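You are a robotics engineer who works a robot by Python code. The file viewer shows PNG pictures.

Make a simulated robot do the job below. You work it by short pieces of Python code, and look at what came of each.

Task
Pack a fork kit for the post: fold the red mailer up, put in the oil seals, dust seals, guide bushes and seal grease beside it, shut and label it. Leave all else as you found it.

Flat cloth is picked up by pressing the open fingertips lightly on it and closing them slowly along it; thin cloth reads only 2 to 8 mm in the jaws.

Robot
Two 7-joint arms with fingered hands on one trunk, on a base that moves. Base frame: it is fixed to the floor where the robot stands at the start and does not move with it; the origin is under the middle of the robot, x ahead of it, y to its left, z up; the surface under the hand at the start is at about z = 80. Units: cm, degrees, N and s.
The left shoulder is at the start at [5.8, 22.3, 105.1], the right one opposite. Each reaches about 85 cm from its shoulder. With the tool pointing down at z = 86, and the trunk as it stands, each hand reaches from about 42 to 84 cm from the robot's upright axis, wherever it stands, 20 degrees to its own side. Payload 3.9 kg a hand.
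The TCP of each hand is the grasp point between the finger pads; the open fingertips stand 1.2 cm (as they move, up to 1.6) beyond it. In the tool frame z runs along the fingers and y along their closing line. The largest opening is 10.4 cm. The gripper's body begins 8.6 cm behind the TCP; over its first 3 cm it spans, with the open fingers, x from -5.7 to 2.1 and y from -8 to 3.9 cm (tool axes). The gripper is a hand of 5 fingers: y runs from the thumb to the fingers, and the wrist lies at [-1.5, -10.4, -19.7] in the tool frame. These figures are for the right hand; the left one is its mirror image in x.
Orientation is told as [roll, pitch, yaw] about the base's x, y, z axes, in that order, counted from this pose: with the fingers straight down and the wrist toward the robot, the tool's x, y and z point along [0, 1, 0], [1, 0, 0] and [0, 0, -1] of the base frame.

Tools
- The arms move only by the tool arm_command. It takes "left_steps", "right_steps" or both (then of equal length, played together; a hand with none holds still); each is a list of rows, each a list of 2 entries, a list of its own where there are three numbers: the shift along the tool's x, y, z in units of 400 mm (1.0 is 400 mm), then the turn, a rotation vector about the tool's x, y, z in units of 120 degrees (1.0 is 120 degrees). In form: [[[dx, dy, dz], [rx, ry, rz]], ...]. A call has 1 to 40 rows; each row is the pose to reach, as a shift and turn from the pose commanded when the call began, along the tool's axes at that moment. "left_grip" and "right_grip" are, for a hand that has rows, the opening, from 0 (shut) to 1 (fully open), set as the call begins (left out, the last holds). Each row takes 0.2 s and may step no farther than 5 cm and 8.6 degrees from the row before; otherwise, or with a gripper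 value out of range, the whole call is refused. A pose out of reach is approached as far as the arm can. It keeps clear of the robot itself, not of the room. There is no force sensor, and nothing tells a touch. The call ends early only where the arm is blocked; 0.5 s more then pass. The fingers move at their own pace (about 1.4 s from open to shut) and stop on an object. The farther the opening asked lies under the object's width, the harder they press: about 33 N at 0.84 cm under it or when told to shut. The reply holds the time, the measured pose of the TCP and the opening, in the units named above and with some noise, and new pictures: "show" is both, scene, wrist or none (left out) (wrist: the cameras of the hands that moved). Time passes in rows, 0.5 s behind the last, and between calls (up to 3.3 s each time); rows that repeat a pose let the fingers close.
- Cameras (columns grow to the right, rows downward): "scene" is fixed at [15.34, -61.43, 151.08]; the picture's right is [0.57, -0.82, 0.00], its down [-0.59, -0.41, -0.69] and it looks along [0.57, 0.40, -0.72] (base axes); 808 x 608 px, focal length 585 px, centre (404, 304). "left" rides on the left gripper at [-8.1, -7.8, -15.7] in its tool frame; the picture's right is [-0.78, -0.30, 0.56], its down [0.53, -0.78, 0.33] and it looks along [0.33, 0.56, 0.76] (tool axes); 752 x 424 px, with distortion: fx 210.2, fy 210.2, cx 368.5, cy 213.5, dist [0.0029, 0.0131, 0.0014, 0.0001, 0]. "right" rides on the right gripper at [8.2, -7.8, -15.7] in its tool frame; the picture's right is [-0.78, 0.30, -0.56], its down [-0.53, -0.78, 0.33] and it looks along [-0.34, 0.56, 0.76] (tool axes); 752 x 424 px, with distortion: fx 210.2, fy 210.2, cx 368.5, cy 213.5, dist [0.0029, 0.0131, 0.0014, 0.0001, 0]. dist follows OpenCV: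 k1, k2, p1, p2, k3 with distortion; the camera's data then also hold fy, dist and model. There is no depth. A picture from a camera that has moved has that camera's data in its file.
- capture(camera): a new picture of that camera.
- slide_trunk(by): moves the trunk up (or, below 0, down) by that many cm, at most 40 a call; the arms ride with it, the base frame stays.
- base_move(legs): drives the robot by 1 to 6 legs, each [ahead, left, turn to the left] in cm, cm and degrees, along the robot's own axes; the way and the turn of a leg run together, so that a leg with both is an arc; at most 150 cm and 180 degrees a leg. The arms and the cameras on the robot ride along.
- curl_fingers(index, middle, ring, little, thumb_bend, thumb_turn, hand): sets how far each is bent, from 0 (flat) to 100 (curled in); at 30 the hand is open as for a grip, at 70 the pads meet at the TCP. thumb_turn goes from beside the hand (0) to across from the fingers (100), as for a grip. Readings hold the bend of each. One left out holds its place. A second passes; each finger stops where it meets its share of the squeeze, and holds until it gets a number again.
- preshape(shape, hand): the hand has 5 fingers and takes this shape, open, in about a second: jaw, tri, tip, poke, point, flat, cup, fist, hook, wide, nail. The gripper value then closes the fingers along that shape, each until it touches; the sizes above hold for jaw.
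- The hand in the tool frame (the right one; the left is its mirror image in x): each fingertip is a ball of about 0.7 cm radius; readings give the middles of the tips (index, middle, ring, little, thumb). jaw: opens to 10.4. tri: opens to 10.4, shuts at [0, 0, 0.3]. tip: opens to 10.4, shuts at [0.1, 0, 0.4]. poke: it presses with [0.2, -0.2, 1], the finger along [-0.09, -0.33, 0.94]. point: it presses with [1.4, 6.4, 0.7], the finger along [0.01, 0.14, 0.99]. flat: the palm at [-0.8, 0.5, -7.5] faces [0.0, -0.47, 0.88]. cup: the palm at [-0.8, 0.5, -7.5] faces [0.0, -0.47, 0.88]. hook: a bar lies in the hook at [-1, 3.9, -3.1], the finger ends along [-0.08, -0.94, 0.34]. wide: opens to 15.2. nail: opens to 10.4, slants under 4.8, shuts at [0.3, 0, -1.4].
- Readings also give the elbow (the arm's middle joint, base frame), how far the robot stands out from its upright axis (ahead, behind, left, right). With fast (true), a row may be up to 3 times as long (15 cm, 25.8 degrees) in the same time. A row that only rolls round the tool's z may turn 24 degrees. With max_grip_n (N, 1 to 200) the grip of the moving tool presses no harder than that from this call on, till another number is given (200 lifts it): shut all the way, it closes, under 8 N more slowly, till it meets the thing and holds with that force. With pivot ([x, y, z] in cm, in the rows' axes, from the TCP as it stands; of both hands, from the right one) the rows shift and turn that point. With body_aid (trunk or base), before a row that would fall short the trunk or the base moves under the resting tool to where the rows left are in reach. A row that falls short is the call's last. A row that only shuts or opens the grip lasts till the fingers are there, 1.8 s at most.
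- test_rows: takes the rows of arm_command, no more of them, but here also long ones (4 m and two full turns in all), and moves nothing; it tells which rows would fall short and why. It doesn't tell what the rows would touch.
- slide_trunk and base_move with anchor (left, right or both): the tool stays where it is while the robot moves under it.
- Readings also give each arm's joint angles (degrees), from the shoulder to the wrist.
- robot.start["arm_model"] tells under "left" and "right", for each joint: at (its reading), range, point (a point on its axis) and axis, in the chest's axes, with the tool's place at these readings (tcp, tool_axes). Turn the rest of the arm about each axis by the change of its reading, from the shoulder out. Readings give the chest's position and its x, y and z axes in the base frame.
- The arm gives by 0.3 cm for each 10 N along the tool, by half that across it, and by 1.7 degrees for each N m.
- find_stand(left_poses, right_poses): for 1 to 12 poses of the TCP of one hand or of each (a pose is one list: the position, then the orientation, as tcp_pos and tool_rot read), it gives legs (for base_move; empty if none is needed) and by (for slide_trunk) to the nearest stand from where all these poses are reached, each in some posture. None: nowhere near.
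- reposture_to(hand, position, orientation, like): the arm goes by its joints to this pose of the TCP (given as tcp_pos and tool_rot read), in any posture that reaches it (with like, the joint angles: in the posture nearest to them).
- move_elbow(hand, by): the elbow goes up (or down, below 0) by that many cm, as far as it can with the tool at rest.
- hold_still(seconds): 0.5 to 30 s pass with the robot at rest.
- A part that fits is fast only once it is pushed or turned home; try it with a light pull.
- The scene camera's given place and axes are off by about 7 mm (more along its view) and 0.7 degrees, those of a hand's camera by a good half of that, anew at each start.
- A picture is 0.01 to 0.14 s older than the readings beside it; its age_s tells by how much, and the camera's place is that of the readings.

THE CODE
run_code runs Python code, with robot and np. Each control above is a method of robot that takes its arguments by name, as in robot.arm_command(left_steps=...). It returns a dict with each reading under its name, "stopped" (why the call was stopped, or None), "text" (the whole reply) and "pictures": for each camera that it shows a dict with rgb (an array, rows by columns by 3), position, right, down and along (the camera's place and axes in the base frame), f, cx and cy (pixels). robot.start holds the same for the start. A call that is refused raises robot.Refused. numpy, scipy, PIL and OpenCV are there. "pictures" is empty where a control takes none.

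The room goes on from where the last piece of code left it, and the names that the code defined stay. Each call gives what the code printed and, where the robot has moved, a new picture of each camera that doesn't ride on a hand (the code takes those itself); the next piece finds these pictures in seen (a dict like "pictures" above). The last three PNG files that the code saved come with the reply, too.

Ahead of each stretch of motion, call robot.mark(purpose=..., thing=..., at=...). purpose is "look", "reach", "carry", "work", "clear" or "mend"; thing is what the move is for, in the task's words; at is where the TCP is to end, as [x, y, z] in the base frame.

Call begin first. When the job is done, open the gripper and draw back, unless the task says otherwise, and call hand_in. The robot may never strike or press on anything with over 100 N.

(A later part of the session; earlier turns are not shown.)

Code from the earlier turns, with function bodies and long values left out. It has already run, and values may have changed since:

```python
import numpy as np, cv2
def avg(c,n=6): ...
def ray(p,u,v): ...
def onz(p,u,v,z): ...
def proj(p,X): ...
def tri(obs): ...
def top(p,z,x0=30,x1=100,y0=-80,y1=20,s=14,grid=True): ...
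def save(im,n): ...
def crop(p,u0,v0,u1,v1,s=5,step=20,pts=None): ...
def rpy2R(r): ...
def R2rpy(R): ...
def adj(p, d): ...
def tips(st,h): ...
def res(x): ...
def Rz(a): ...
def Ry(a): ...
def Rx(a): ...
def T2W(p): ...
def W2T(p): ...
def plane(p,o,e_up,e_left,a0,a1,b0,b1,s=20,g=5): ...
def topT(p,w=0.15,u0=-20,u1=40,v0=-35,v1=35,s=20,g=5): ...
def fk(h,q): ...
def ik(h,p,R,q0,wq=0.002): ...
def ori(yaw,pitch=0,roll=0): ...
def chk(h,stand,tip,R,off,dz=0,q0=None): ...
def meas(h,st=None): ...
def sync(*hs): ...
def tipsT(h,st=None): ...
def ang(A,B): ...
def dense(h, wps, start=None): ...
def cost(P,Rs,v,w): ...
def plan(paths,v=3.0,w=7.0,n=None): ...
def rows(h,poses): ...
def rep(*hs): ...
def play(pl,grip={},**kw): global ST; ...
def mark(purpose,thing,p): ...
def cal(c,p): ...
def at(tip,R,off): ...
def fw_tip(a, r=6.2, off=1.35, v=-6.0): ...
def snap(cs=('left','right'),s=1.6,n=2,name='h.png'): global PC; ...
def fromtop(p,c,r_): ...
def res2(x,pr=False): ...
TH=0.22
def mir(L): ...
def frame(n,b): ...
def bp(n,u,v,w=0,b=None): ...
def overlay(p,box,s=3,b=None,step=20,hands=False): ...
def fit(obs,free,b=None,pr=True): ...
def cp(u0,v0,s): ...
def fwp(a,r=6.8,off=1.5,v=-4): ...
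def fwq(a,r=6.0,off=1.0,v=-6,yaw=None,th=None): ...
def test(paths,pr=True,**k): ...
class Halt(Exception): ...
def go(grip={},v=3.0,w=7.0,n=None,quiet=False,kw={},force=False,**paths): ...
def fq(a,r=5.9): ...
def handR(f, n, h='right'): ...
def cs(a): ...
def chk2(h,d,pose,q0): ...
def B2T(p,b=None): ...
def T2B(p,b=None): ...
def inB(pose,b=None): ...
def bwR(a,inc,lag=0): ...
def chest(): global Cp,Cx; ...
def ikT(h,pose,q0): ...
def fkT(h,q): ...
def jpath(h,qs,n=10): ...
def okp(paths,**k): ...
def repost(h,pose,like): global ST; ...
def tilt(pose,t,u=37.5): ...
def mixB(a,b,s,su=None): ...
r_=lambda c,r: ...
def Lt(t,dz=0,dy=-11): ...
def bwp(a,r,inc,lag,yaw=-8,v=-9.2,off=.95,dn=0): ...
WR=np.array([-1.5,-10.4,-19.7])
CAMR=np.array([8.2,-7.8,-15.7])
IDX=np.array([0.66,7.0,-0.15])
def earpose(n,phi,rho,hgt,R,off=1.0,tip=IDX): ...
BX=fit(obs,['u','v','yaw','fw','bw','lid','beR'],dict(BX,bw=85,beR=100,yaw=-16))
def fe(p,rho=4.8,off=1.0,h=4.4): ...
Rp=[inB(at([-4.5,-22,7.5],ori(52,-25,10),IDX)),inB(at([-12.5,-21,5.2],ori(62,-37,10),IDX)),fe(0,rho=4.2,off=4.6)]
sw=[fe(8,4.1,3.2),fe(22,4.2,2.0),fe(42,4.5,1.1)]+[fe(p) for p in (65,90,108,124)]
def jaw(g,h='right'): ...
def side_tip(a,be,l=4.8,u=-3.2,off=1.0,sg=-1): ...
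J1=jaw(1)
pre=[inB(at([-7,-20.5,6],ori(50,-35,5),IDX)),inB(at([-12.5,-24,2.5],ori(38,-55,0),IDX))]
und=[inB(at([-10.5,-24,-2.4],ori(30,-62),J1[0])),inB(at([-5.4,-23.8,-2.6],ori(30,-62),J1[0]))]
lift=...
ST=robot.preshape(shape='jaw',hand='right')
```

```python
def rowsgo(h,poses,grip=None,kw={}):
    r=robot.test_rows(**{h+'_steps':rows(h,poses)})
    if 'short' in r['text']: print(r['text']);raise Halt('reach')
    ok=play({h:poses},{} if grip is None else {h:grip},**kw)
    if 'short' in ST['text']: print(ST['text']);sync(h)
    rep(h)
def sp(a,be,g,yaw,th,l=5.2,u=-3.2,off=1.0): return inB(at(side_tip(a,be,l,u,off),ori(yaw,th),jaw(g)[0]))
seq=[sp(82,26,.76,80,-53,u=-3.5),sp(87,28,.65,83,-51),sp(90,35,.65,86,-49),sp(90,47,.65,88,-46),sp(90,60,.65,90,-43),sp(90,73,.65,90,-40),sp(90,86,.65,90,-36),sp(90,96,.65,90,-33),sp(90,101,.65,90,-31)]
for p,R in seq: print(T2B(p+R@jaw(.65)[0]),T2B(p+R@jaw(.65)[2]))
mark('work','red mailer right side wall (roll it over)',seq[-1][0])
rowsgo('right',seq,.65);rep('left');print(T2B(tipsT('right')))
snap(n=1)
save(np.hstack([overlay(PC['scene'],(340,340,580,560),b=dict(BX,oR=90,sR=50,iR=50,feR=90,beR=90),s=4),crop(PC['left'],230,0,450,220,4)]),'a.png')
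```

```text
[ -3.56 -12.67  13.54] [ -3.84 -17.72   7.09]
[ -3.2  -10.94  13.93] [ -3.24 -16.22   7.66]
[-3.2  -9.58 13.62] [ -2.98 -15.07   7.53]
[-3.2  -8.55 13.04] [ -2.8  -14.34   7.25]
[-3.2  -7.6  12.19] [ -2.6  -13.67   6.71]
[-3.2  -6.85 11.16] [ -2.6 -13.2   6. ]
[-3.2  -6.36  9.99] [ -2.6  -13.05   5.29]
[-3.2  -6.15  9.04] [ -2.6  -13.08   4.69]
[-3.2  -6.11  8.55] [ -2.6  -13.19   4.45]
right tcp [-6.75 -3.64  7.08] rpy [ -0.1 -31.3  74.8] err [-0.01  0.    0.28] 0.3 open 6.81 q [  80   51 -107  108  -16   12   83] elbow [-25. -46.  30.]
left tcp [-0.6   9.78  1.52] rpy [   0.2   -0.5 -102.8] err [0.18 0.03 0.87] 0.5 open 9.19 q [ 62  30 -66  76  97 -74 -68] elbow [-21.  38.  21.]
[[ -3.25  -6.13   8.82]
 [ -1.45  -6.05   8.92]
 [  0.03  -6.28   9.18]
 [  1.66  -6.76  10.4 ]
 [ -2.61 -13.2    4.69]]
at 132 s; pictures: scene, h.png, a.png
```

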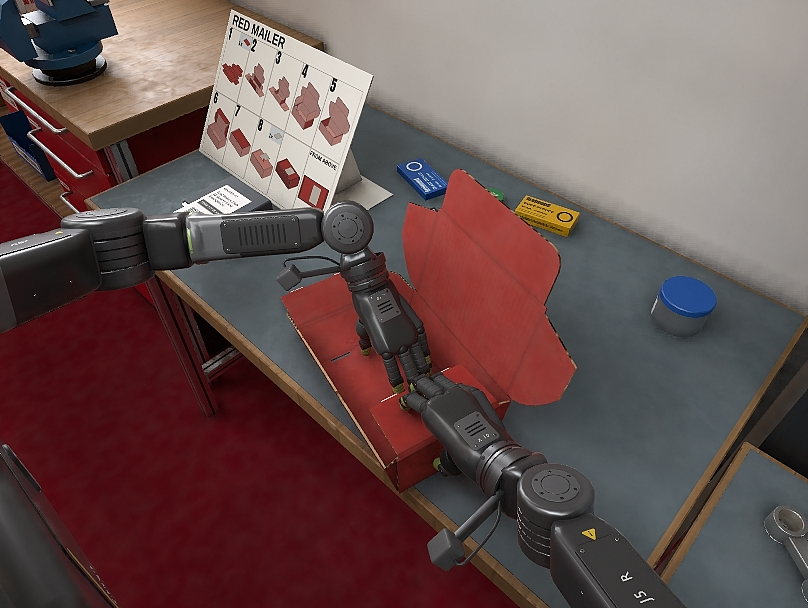

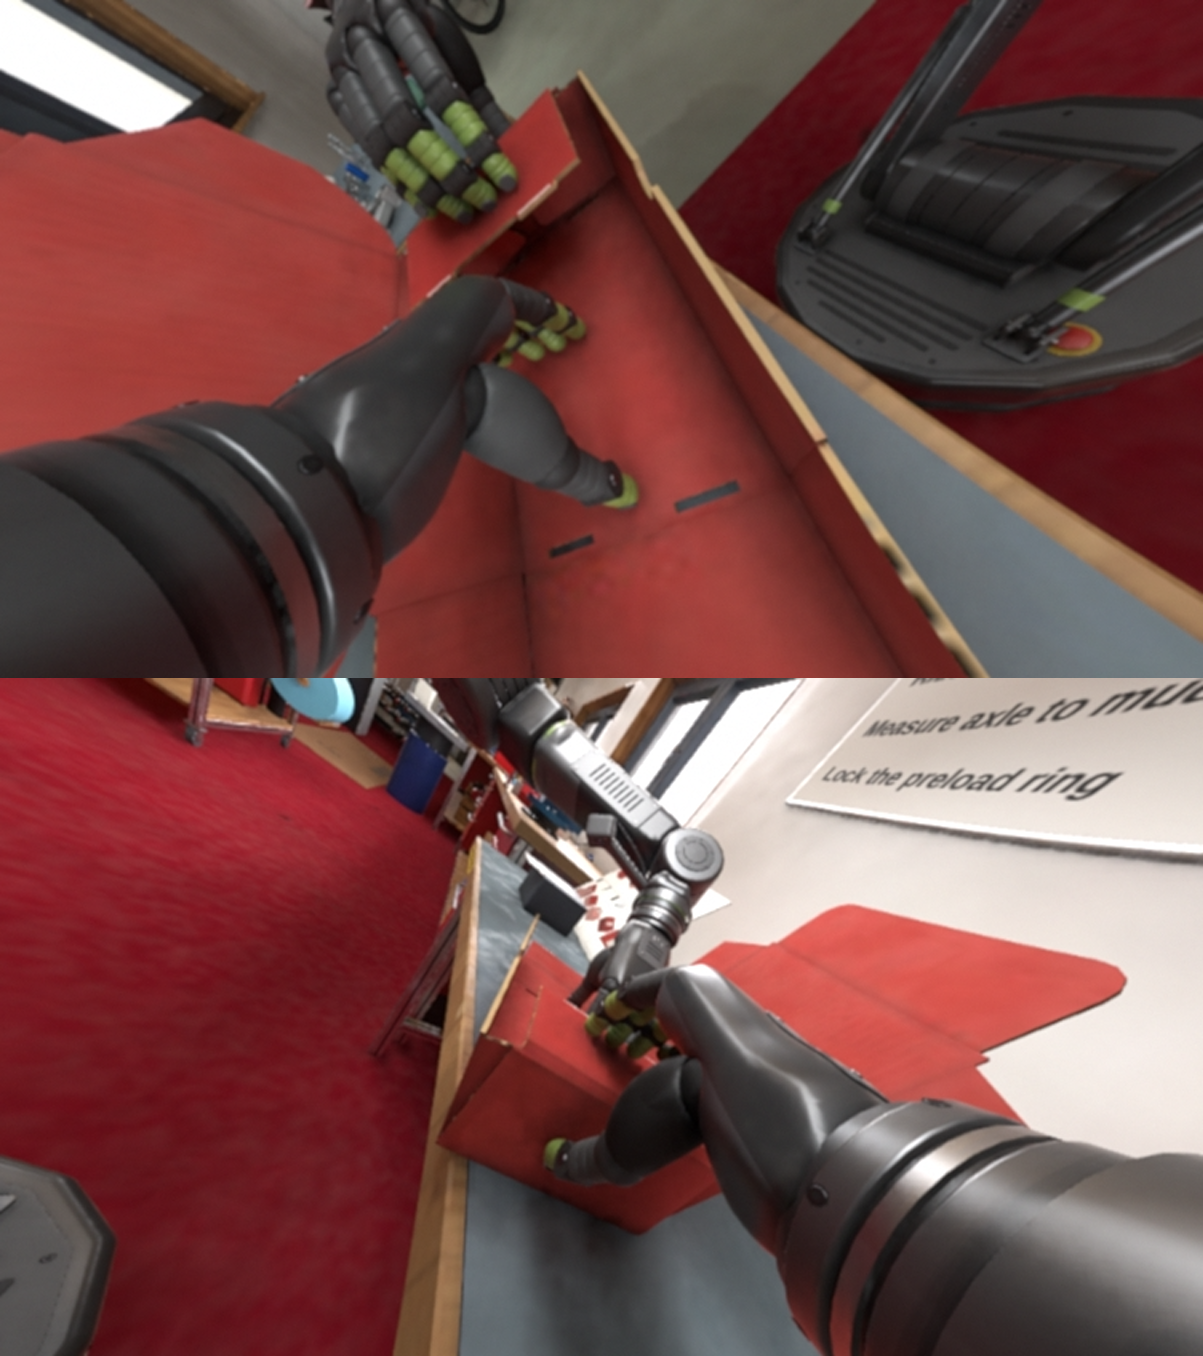

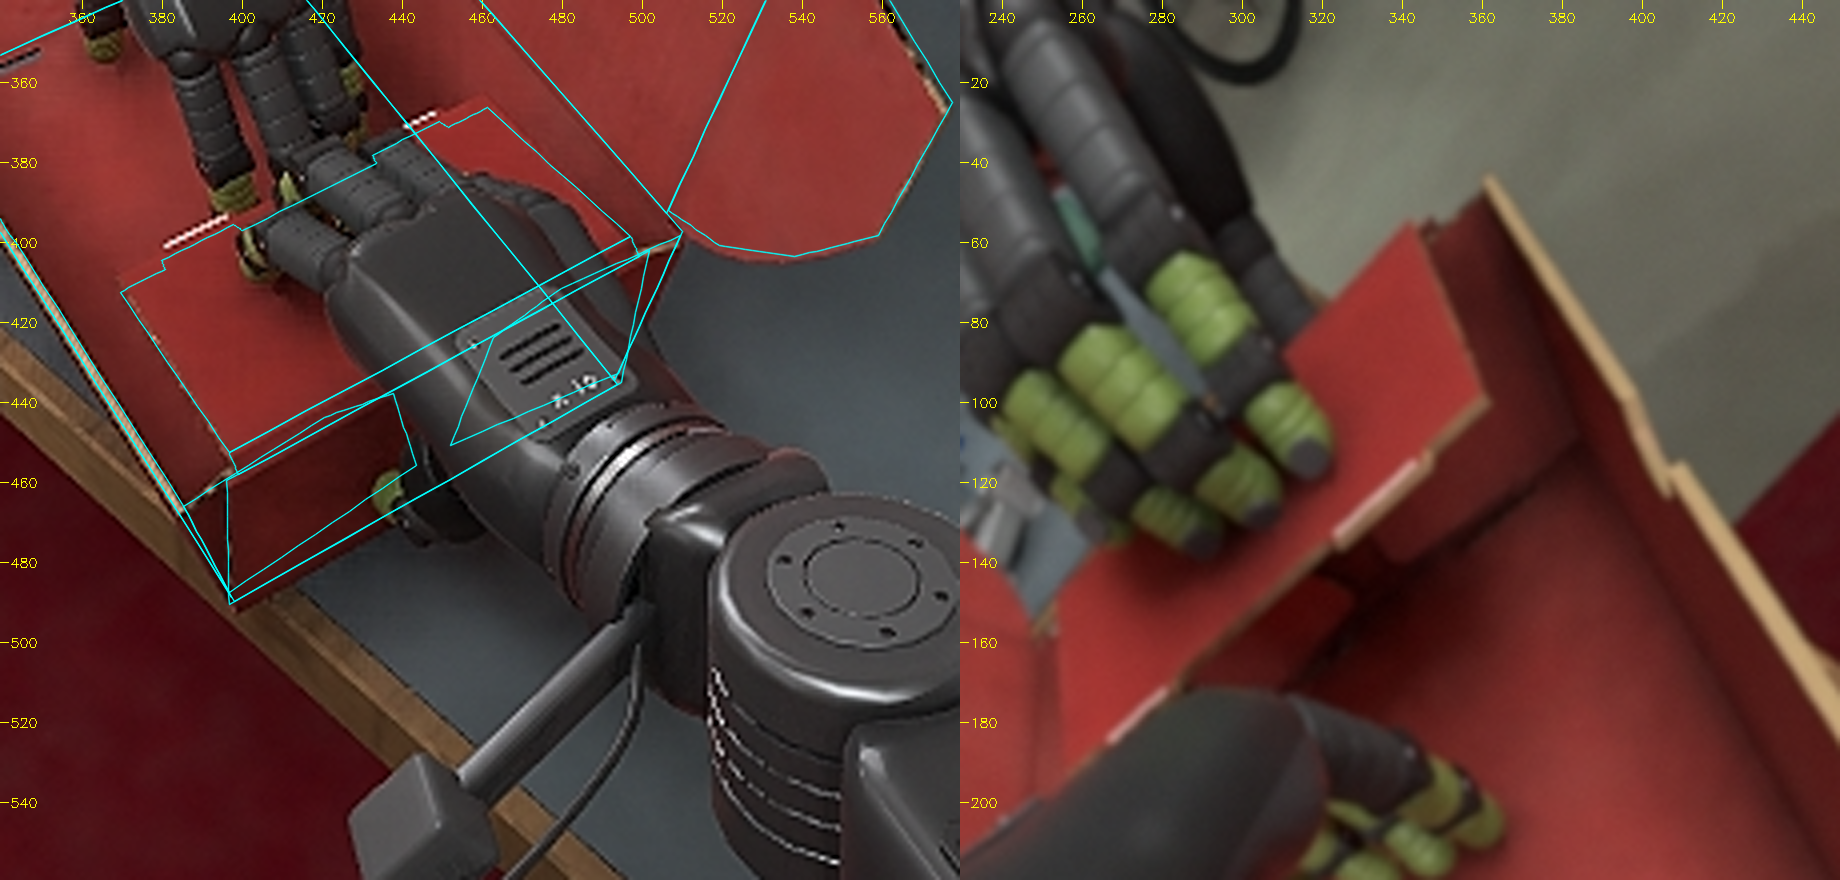

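```python
def pinchpose(be,l,wt,vt=-13.1,u=-2.6,sg=-1,h='right',dz=0):
    F=side_tip(90,be,l,u,sg=sg)+[0,0,dz];T=np.array([u,vt,wt]);d=F-T;D=np.hypot(d[1],d[2])
    th=-np.degrees(np.arctan2(d[2],abs(d[1])));g=(D-1.47)/10.35
    return inB(at(T,ori(-90*sg,th),jaw(g,h)[2])),g,th
steps=[(118,5.1,4.6),(135,4.9,4.6),(150,4.7,4.6)]
for s in steps+[(165,4.4,4.55),(180,4.15,4.5)]: print(s,pinchpose(*s)[1:])
test(dict(right=[pinchpose(*s)[0] for s in steps+[(165,4.4,4.55),(180,4.15,4.5)]]),w=6)
for s in steps:
    P,g,th=pinchpose(*s);go(right=[P],grip=dict(right=float(g)),n=2);print(T2B(tipsT('right'))[[0,1,2,4]].ravel())
rep('left');snap(n=1)
save(np.hstack([overlay(PC['scene'],(340,340,580,560),b=dict(BX,oR=90,sR=75,iR=75,feR=90,beR=90),s=4),overlay(PC['left'],(230,0,450,220),b=dict(BX,oR=90,sR=75,iR=75,feR=90,beR=90),s=4)]),'a.png')
```

```text
(118, 5.1, 4.6) (np.float64(0.5466454733670453), np.float64(-19.41361559787366))
(135, 4.9, 4.6) (np.float64(0.4431781642734308), np.float64(-9.792522528636624))
(150, 4.7, 4.6) (np.float64(0.3453015603735656), np.float64(-1.4866001104375501))
(165, 4.4, 4.55) (np.float64(0.24082094388214464), np.float64(4.775522432915416))
(180, 4.15, 4.5) (np.float64(0.13805428460110958), np.float64(10.534664777654617))
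8 rows: every row is in reach
right tcp [-6.9  -3.61  6.34] rpy [  0.  -20.   74.7] err [-0.16  0.04  0.3 ] 0.6 open 5.95 q [  99   43 -127  109  -15    6   94] elbow [-22. -43.  37.]
[ -3.34  -5.93   7.32  -1.75  -5.82   7.43  -0.12  -6.34   7.54  -2.77 -12.92   4.9 ]
right tcp [-6.73 -3.67  5.8 ] rpy [ -0.1 -10.2  75. ] err [0.1  0.3  0.43] 0.5 open 5.61 q [ 110   32 -139  109  -11    4  101] elbow [-19. -38.  43.]
[ -3.24  -6.1    6.05  -1.56  -5.81   6.28   0.07  -6.33   6.43  -2.59 -12.83   5.07]
right tcp [-6.87 -3.81  6.11] rpy [-0.5 -3.4 74.9] err [0.07 0.57 1.19] 2.0 open 5.56 q [ 117   24 -146  108   -7    5  105] elbow [-18. -34.  47.]
[ -3.29  -6.15   5.96  -1.65  -5.96   6.13  -0.02  -6.46   6.35  -2.75 -12.9    5.63]
left tcp [-0.72  9.81  1.44] rpy [   0.4   -0.4 -102.7] err [0.06 0.07 0.79] 0.6 open 9.16 q [ 62  30 -66  76  97 -74 -68] elbow [-21.  38.  22.]
at 135 s; pictures: scene, h.png, a.png
```

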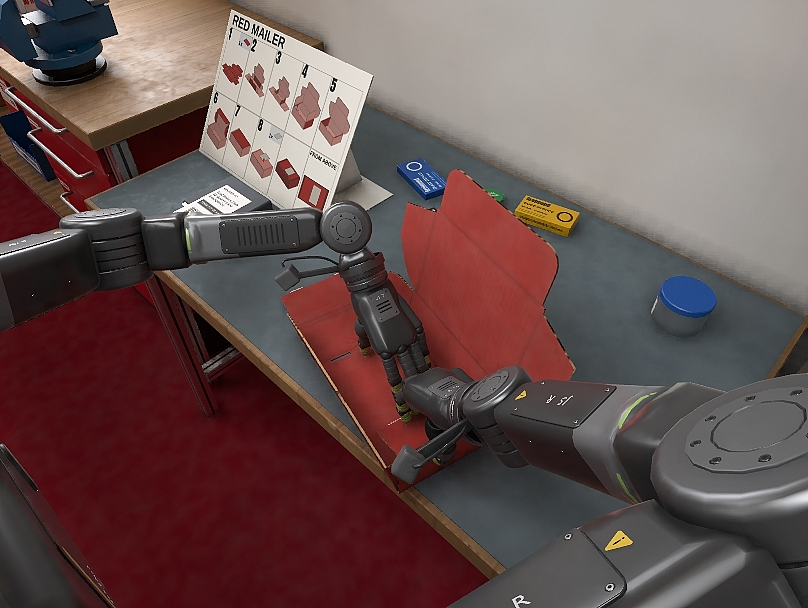

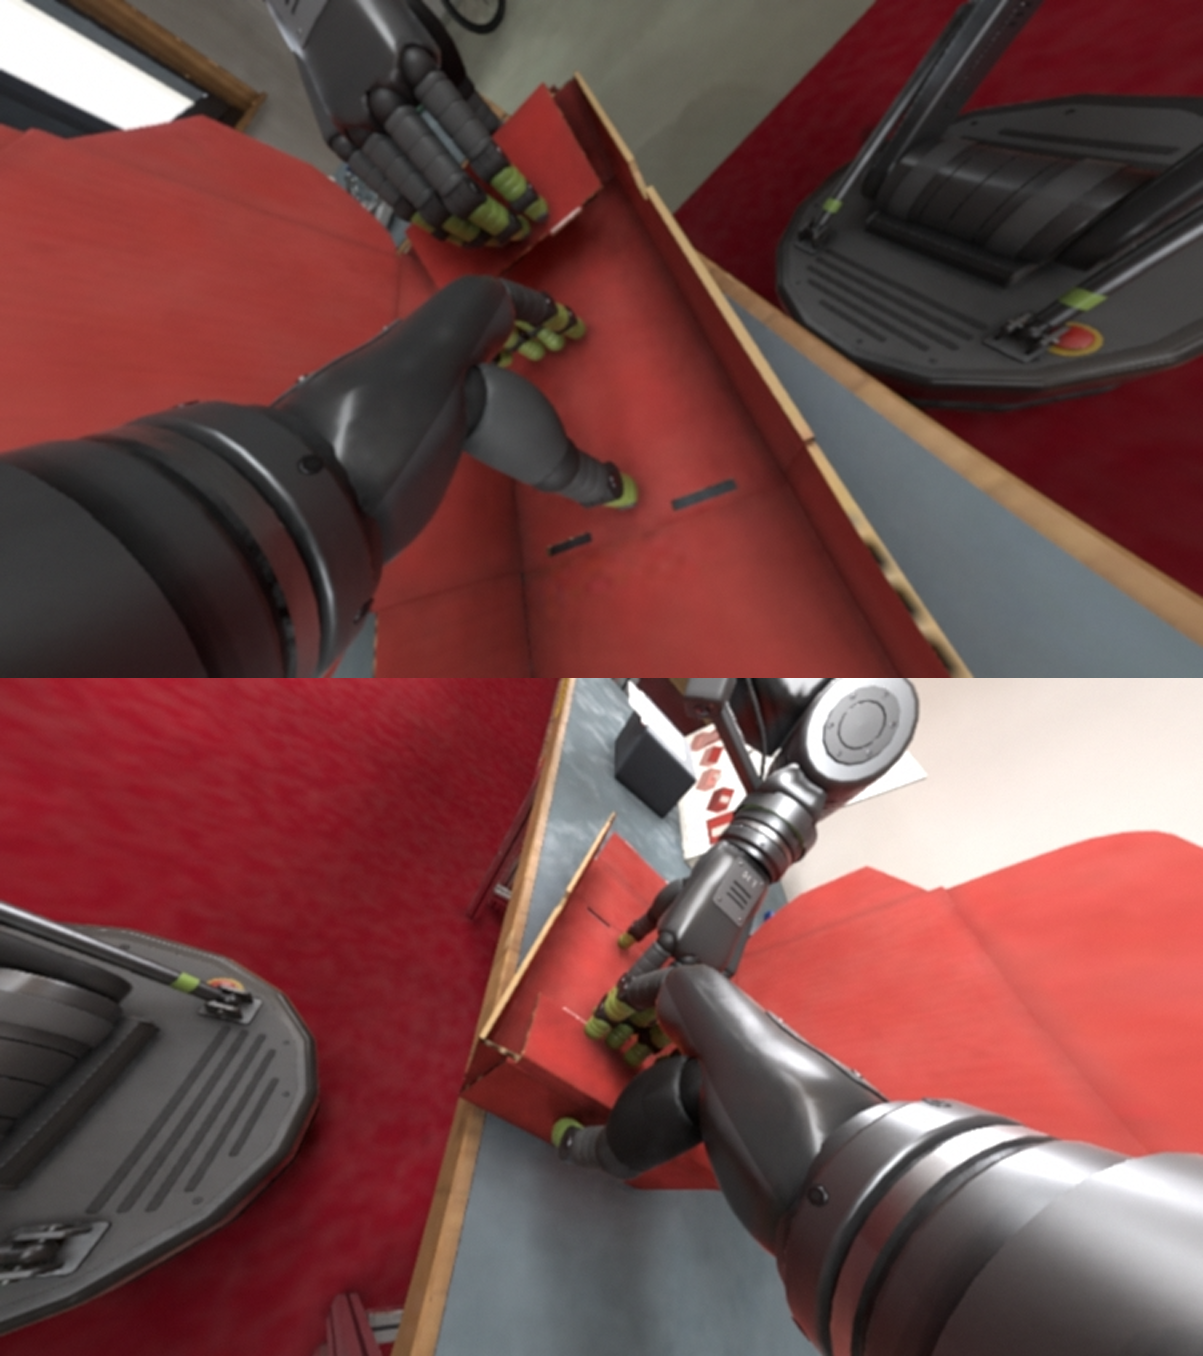

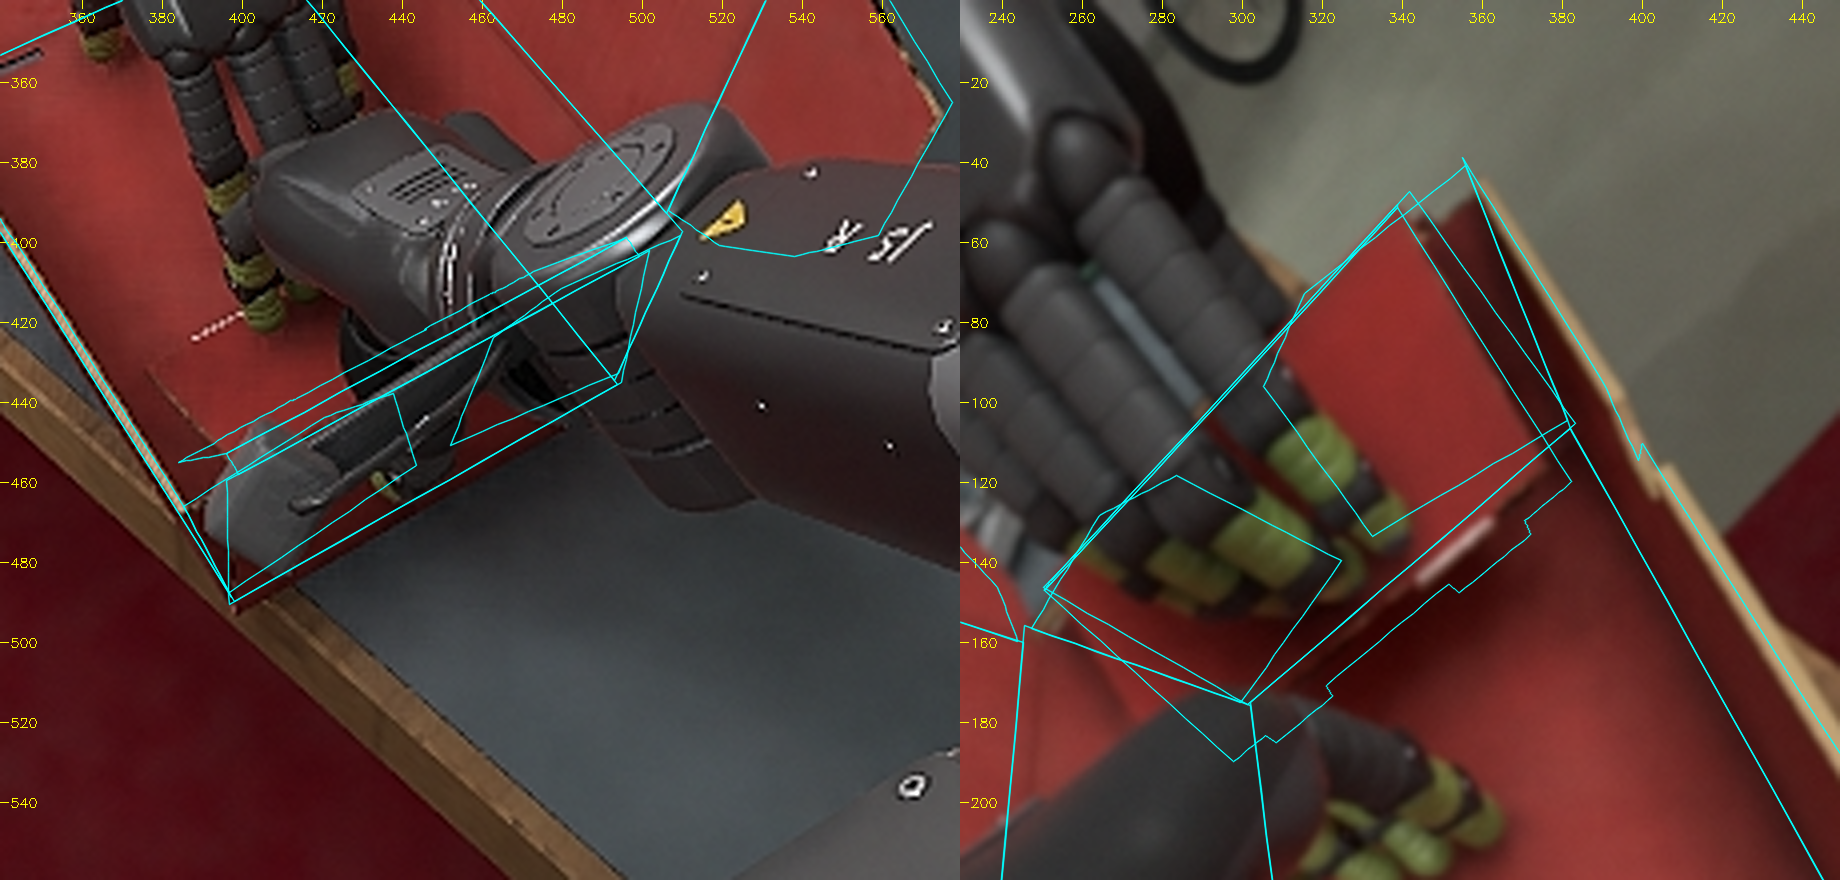

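```python
print(ST['text'])
save(np.vstack([np.hstack([crop(PC['right'],270,170,410,310,6,10),crop(PC['left'],270,30,410,170,6,10)]),np.hstack([crop(PC['left'],220,100,360,240,6,10),crop(PC['scene'],360,380,500,520,6,10)])]),'a.png')
```

```text
clock: 135.5
left_tcp_pos: [56.55, -28.76, 81.42]
left_tool_rot: [0.4, -0.4, -111.8]
left_opening: 9.16
left_shape: jaw
left_bend: [35.0, 34.0, 35.0, 36.0, 35.0, 98.0]
left_fingertips: [[-0.57, 5.17, 0.42], [1.13, 5.41, 0.34], [2.76, 5.44, 0.01], [4.18, 5.2, -1.47], [-0.03, -5.21, 0.3]]
left_joint angles: [61.9, 29.9, -65.9, 75.5, 96.8, -73.9, -68.4]
left_elbow: [40.55, 2.23, 101.71]
right_tcp_pos: [48.32, -41.24, 86.09]
right_tool_rot: [-0.5, -3.4, 65.8]
right_opening: 5.56
right_shape: jaw
right_bend: [47.0, 45.0, 49.0, 51.0, 52.0, 100.0]
right_fingertips: [[0.6, 3.8, 0.37], [-1.04, 3.99, 0.23], [-2.67, 3.5, -0.01], [-4.25, 3.39, -1.17], [0.08, -2.96, 0.3]]
right_joint angles: [117.1, 23.5, -145.7, 108.1, -7.4, 4.6, 105.0]
right_elbow: [32.73, -68.97, 126.97]
right joints allow a turn about the tool's z of: [0.0, -350.0]
trunk travel left (down, up): [-27.5, 11.6]
robot x, y, heading: [7.13, -30.46, -8.9]
stands out: [57.7, 38.2, 45.1, 41.6]
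chest position: [5.63, -29.94, 116.44]
chest axes: [[0.9874, -0.1509, -0.0487], [0.151, 0.9885, -0.0012], [0.0484, -0.0062, 0.9988]]
at 135 s; pictures: a.png
```

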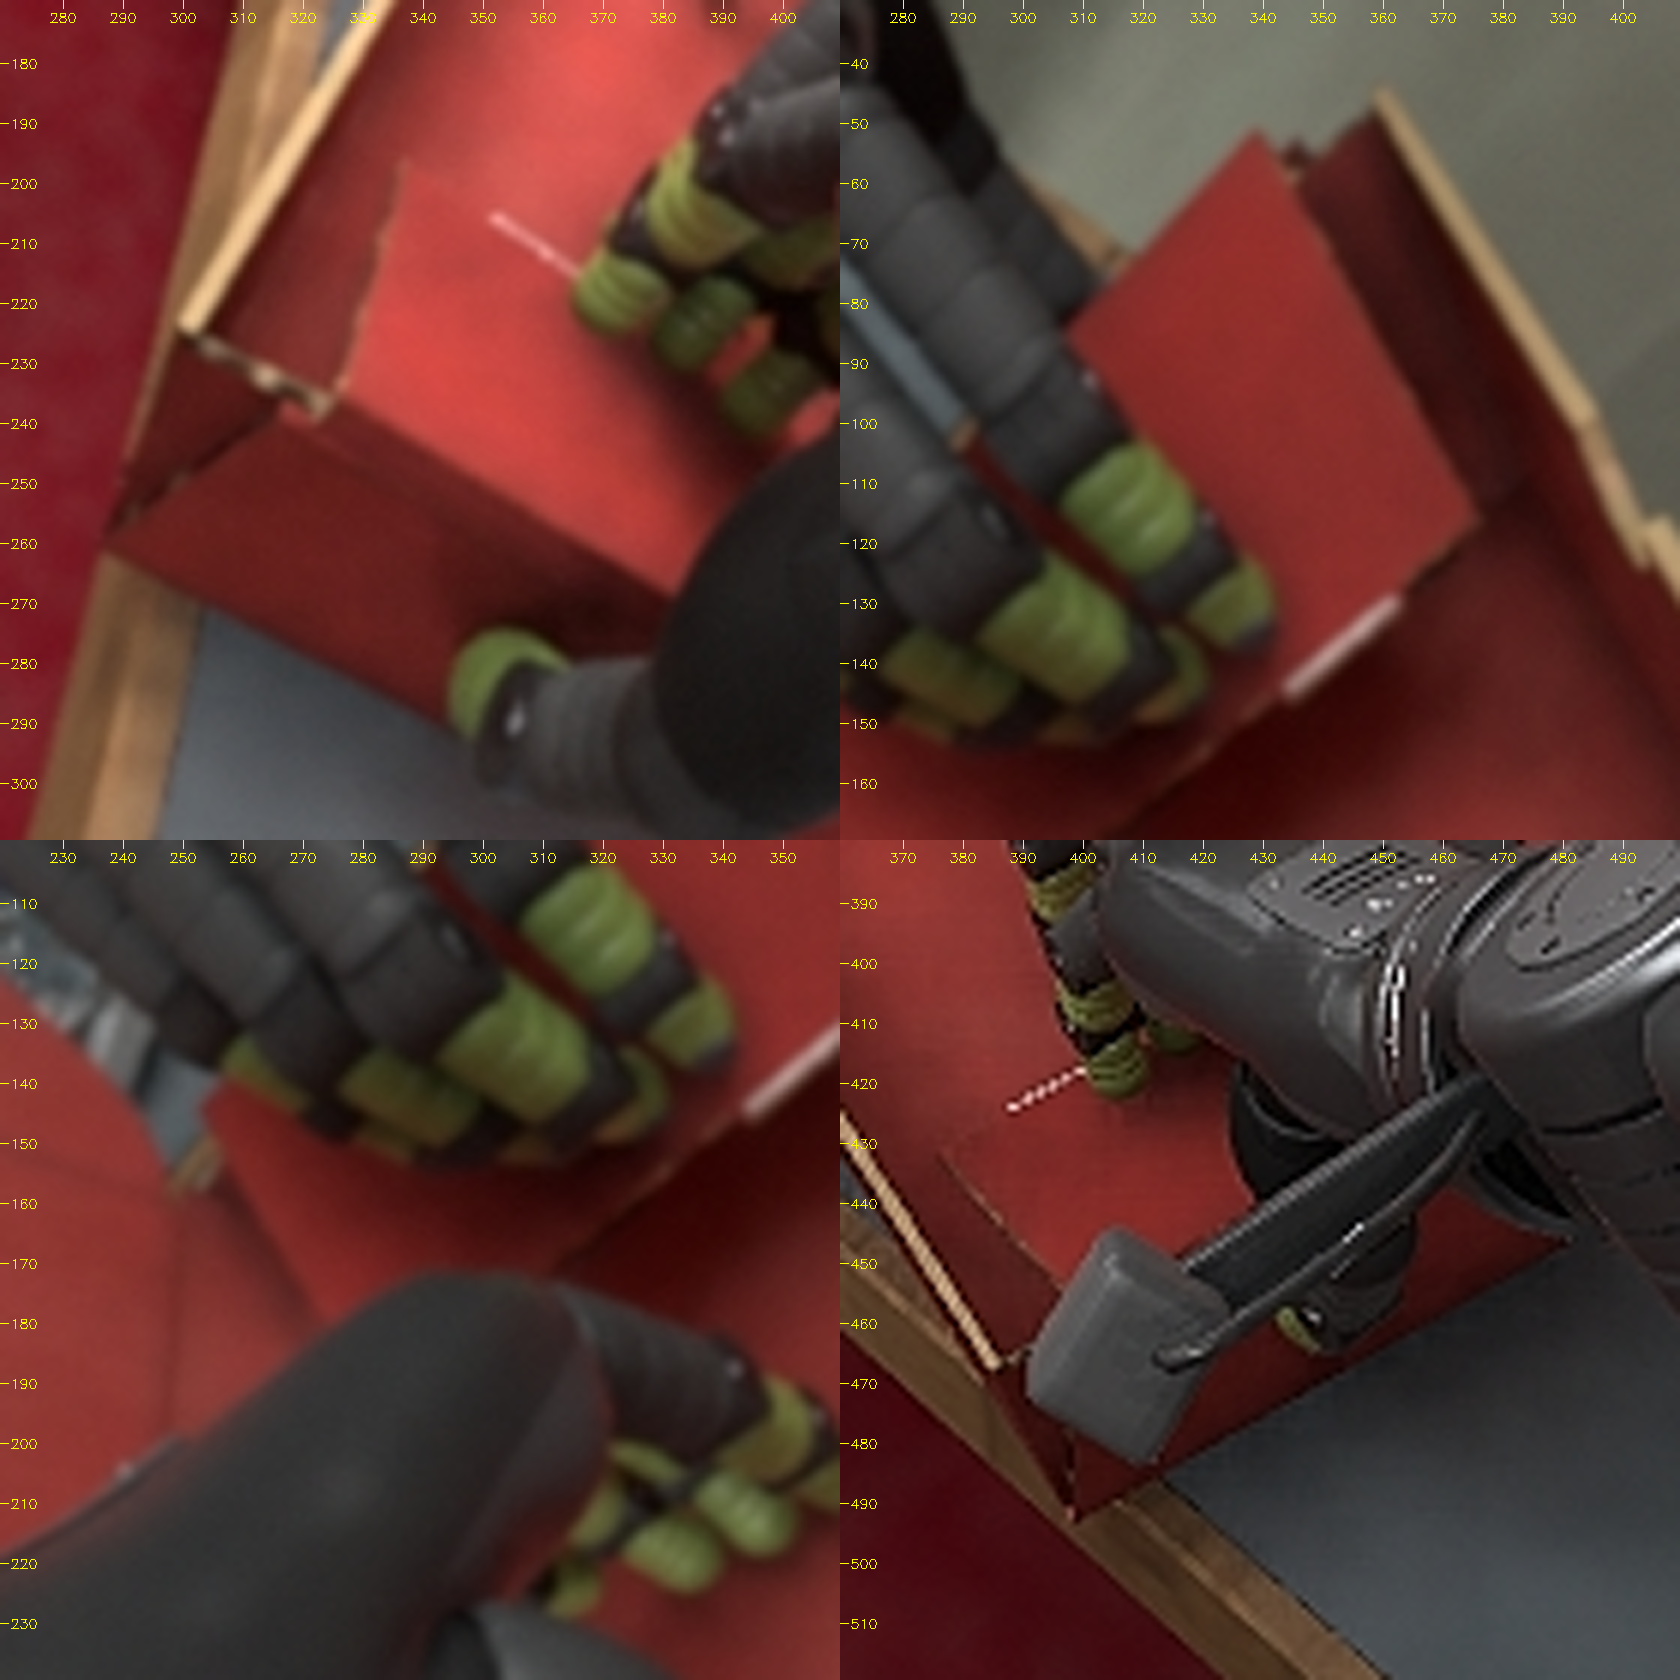

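```python
import inspect
snap(s=1.7,n=3)
save(cv2.resize(PC['scene']['rgb'],None,fx=1.6,fy=1.6,interpolation=cv2.INTER_CUBIC),'s.png')
rep()
print(ST['text'])
```

```text
left tcp [-0.72  9.81  1.44] rpy [   0.4   -0.4 -102.7] err [0.06 0.07 0.79] 0.6 open 9.16 q [ 62  30 -66  76  97 -74 -68] elbow [-21.  38.  22.]
right tcp [-6.87 -3.81  6.11] rpy [-0.5 -3.4 74.9] err [0.07 0.57 1.19] 2.0 open 5.56 q [ 117   24 -146  108   -7    5  105] elbow [-18. -34.  47.]
clock: 135.5
left_tcp_pos: [56.55, -28.76, 81.42]
left_tool_rot: [0.4, -0.4, -111.8]
left_opening: 9.16
left_shape: jaw
left_bend: [35.0, 34.0, 35.0, 36.0, 35.0, 98.0]
left_fingertips: [[-0.57, 5.17, 0.42], [1.13, 5.41, 0.34], [2.76, 5.44, 0.01], [4.18, 5.2, -1.47], [-0.03, -5.21, 0.3]]
left_joint angles: [61.9, 29.9, -65.9, 75.5, 96.8, -73.9, -68.4]
left_elbow: [40.55, 2.23, 101.71]
right_tcp_pos: [48.32, -41.24, 86.09]
right_tool_rot: [-0.5, -3.4, 65.8]
right_opening: 5.56
right_shape: jaw
right_bend: [47.0, 45.0, 49.0, 51.0, 52.0, 100.0]
right_fingertips: [[0.6, 3.8, 0.37], [-1.04, 3.99, 0.23], [-2.67, 3.5, -0.01], [-4.25, 3.39, -1.17], [0.08, -2.96, 0.3]]
right_joint angles: [117.1, 23.5, -145.7, 108.1, -7.4, 4.6, 105.0]
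right_elbow: [32.73, -68.97, 126.97]
right joints allow a turn about the tool's z of: [0.0, -350.0]
trunk travel left (down, up): [-27.5, 11.6]
robot x, y, heading: [7.13, -30.46, -8.9]
stands out: [57.7, 38.2, 45.1, 41.6]
chest position: [5.63, -29.94, 116.44]
chest axes: [[0.9874, -0.1509, -0.0487], [0.151, 0.9885, -0.0012], [0.0484, -0.0062, 0.9988]]
at 135 s; pictures: h.png, s.png
```

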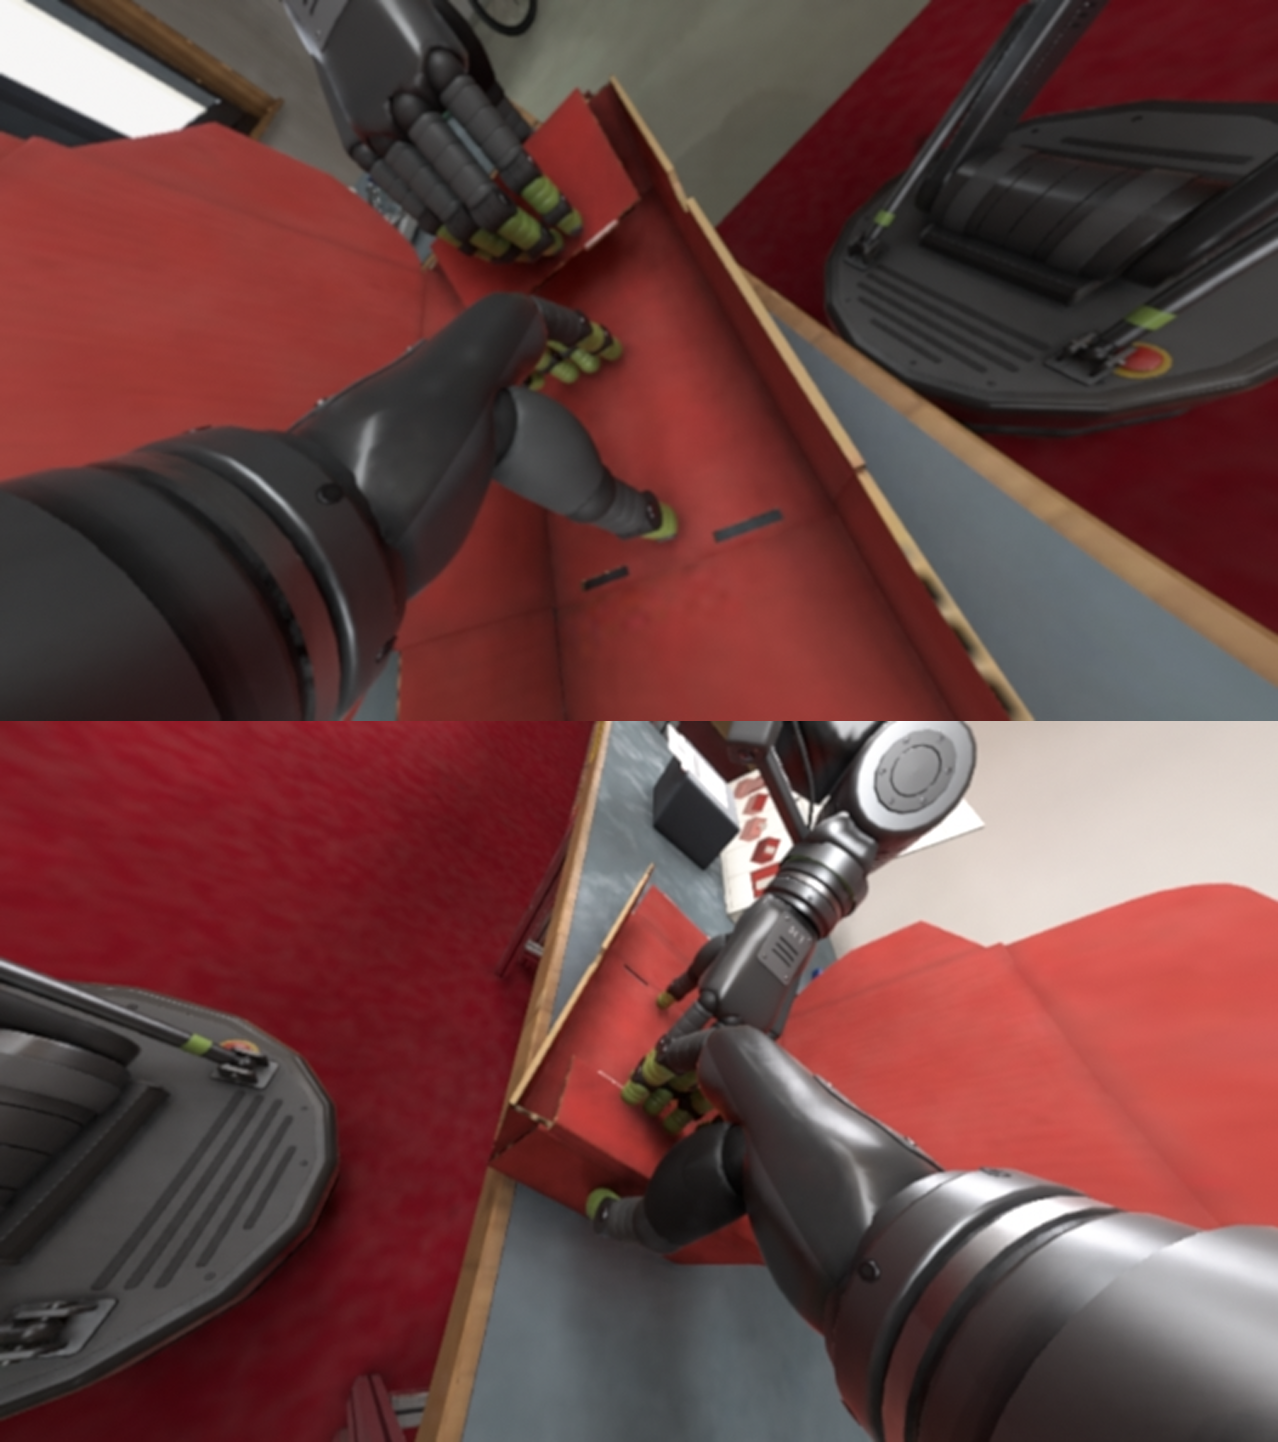

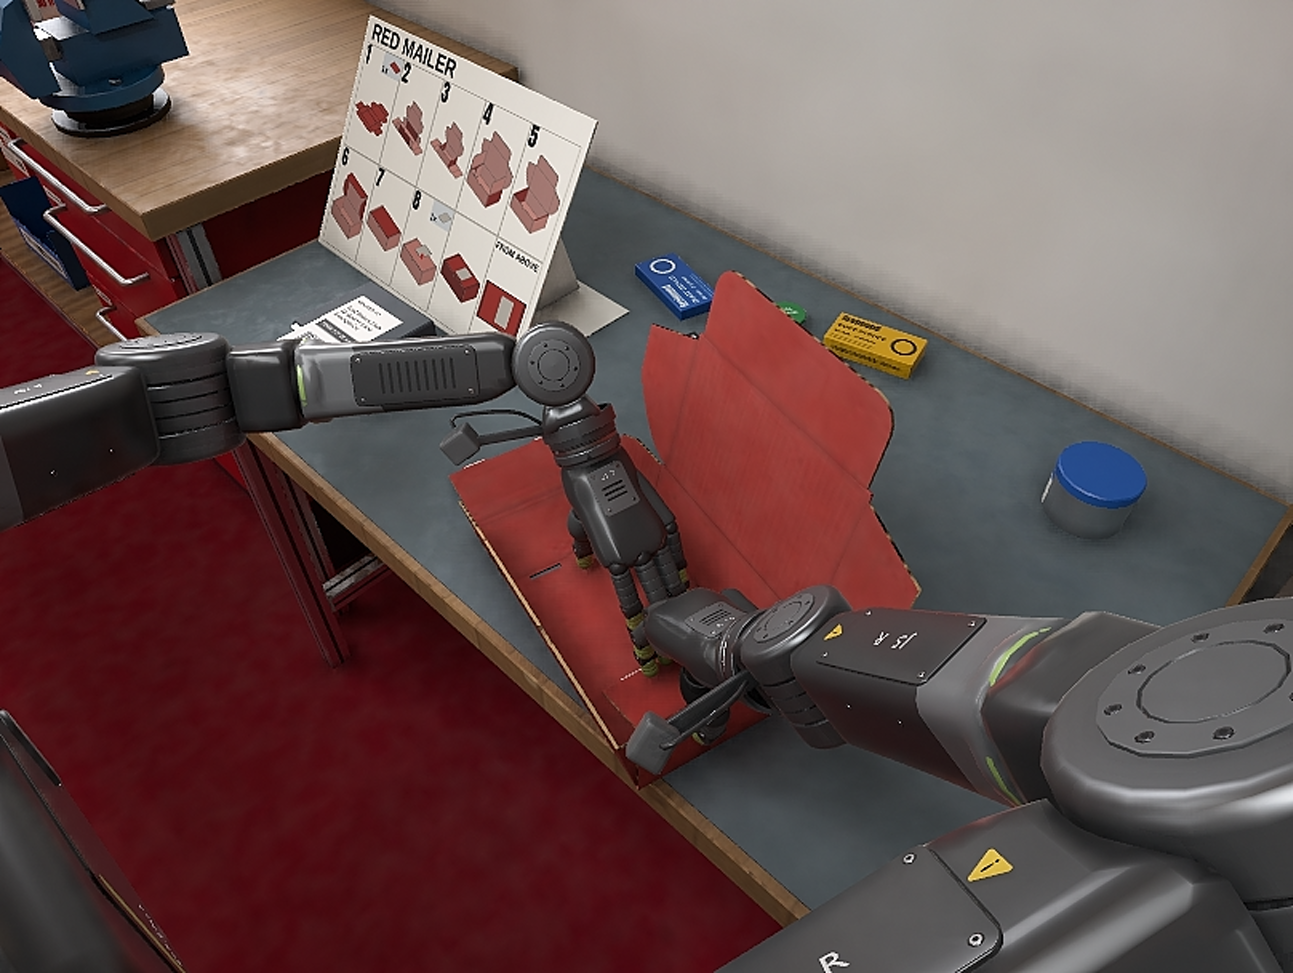

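```python
snap((),n=6)
a=crop(PC['left'],290,30,410,170,7,10)
b=crop(PC['right'],275,170,395,310,7,10)
save(np.hstack([a,b]),'z.png')
```

```text
at 135 s; pictures: z.png
```

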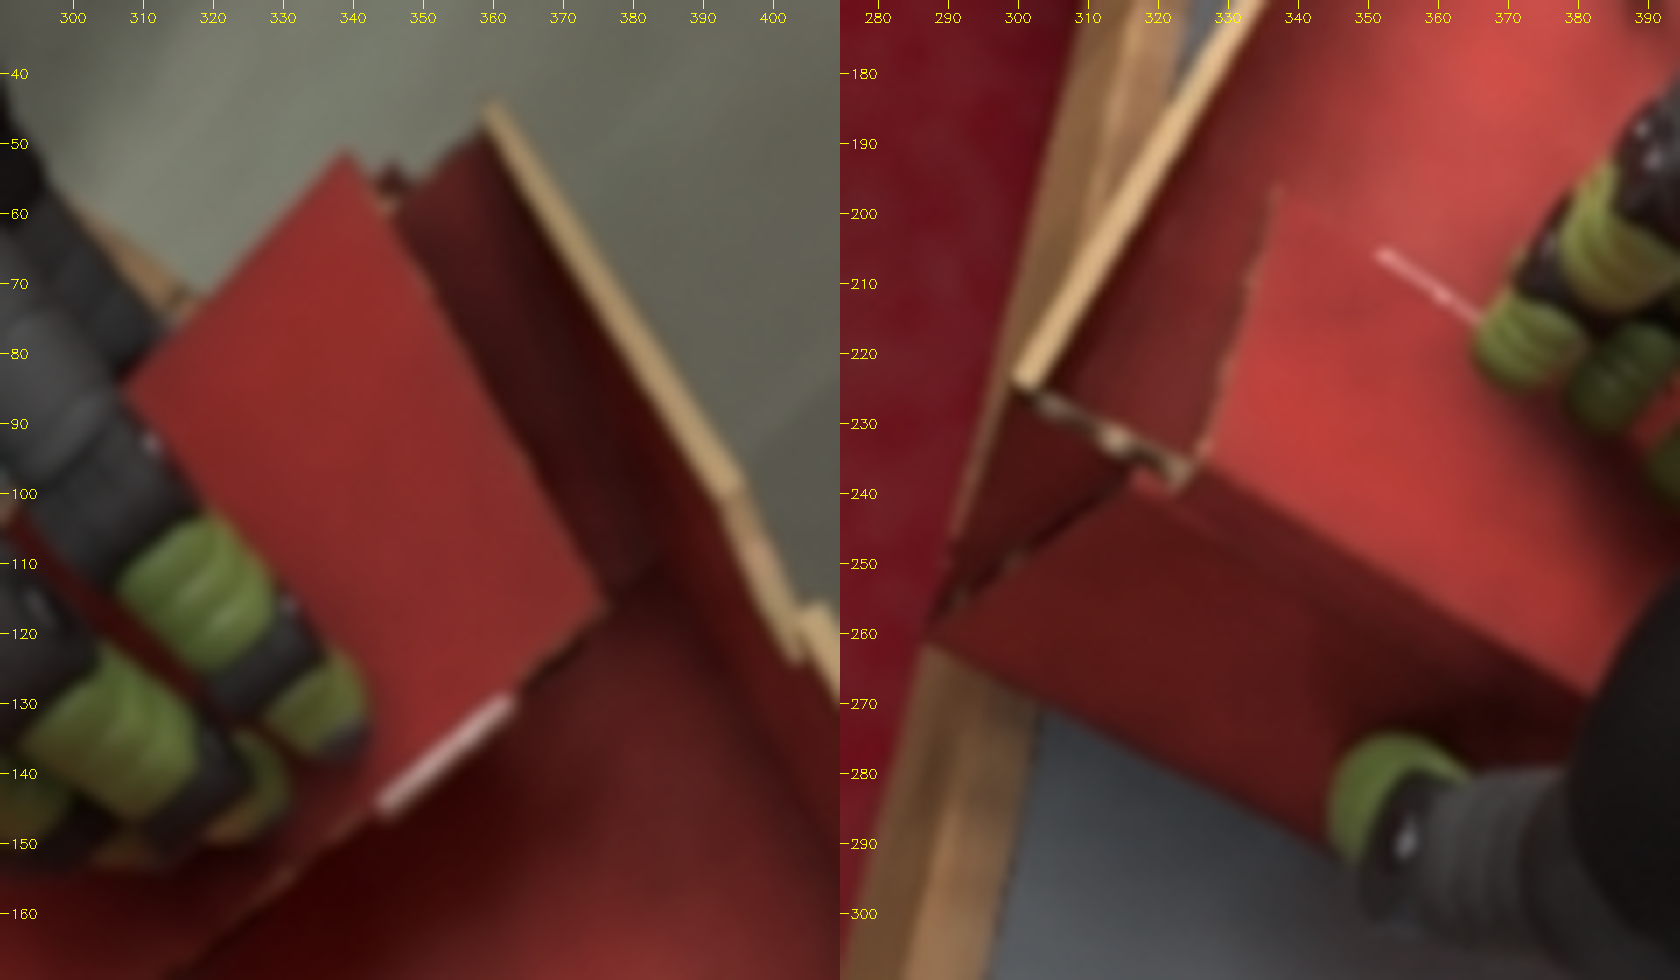

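```python
obs=[('right','oR',-7.85,-11.95,(286,261.5)),('right','oR',-7.85,-19.85,(316,238)),('right','iR',-7.45,-20.55,(326,236)),('right','iR',-7.15,-28,(337,196)),
('right','fw',-15.42,-11.78,(301,224)),('left','iR',-7.45,-20.55,(339,51)),('left','iR',-7.15,-28,(376.5,116)),('left','iR',-5.4,-28.4,(362.5,129.8)),('left','iR',-2.7,-28.4,(344.5,145)),('left','oR',-7.85,-19.85,(346,53.5)),('left','fw',-15.42,-11.78,(360,44.5)),
('left','base',-7.65,11.95,(834/1.7,518/1.7))]
b=dict(BX);b.update(oR=90,sR=50,iR=75)
b=fit(obs,['u','v','yaw','fw','oR','sR','iR'],b)
print(np.array([T2B(p) for p in tipsT('right')]).round(2))
print(np.array([T2B(p) for p in tipsT('left')]).round(2))
print([ (j['at'],j['range']) for j in robot.start['arm_model']['right']['joints']] if 'joints' in robot.start['arm_model']['right'] else robot.start['arm_model']['right'])
save(np.hstack([overlay(PC['left'],(220,20,440,200),4,b),overlay(PC['right'],(270,150,490,330),4,b)]),'z.png')
```

```text
{'u': -1.5, 'v': 5.4, 'yaw': -15.3, 'fw': 78.2, 'oR': 86.9, 'sR': 70.0, 'iR': 53.7} res [ 0.1 -4.2 -0.4  0.4 -0.6 -3.2 -0.9  0.   0.1 -1.  -1.6 -0.2 -2.1  0.3 -0.2  1.9 -2.5  3.8 -4.9 -5.9 -5.1 -3.4  0.1 -1. ]
[[ -3.29  -6.15   5.96]
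 [ -1.65  -5.96   6.13]
 [ -0.02  -6.46   6.35]
 [  1.55  -6.64   7.52]
 [ -2.75 -12.9    5.63]]
[[-0.67 -0.39  1.05]
 [ 1.04 -0.55  1.15]
 [ 2.66 -0.51  1.49]
 [ 4.06 -0.19  2.98]
 [-0.6  10.    1.1 ]]
{'at': [30.56, 117.5, -26.95, 119.23, 97.0, -39.78, 22.99], 'range': [[-66.0, 170.0], [-23.0, 147.0], [-147.0, 147.0], [2.0, 144.0], [-164.0, 164.0], [-115.0, 115.0], [-172.0, 172.0]], 'point': [[3.92, -15.09, -0.31], [3.92, -22.04, -0.29], [1.61, -30.75, 3.63], [-1.86, -51.48, 13.01], [8.0, -50.82, 12.85], [27.81, -45.68, 10.79], [31.81, -45.69, 7.02]], 'axis': [[-0.0004, -1.0, 0.0025], [-0.8604, -0.0009, -0.5095], [-0.2357, -0.8859, 0.3996], [-0.0128, 0.4139, 0.9102], [0.9631, 0.2499, -0.1001], [0.2685, -0.9192, 0.288], [0.7273, -0.0026, -0.6863]], 'slides': [False, False, False, False, False, False, False], 'tcp': [41.41, -44.25, -6.91], 'tool_axes': [[-0.0004, 1.0, -0.0042], [0.9858, 0.0011, 0.1678], [0.1678, -0.0041, -0.9858]]}
at 135 s; pictures: z.png
```

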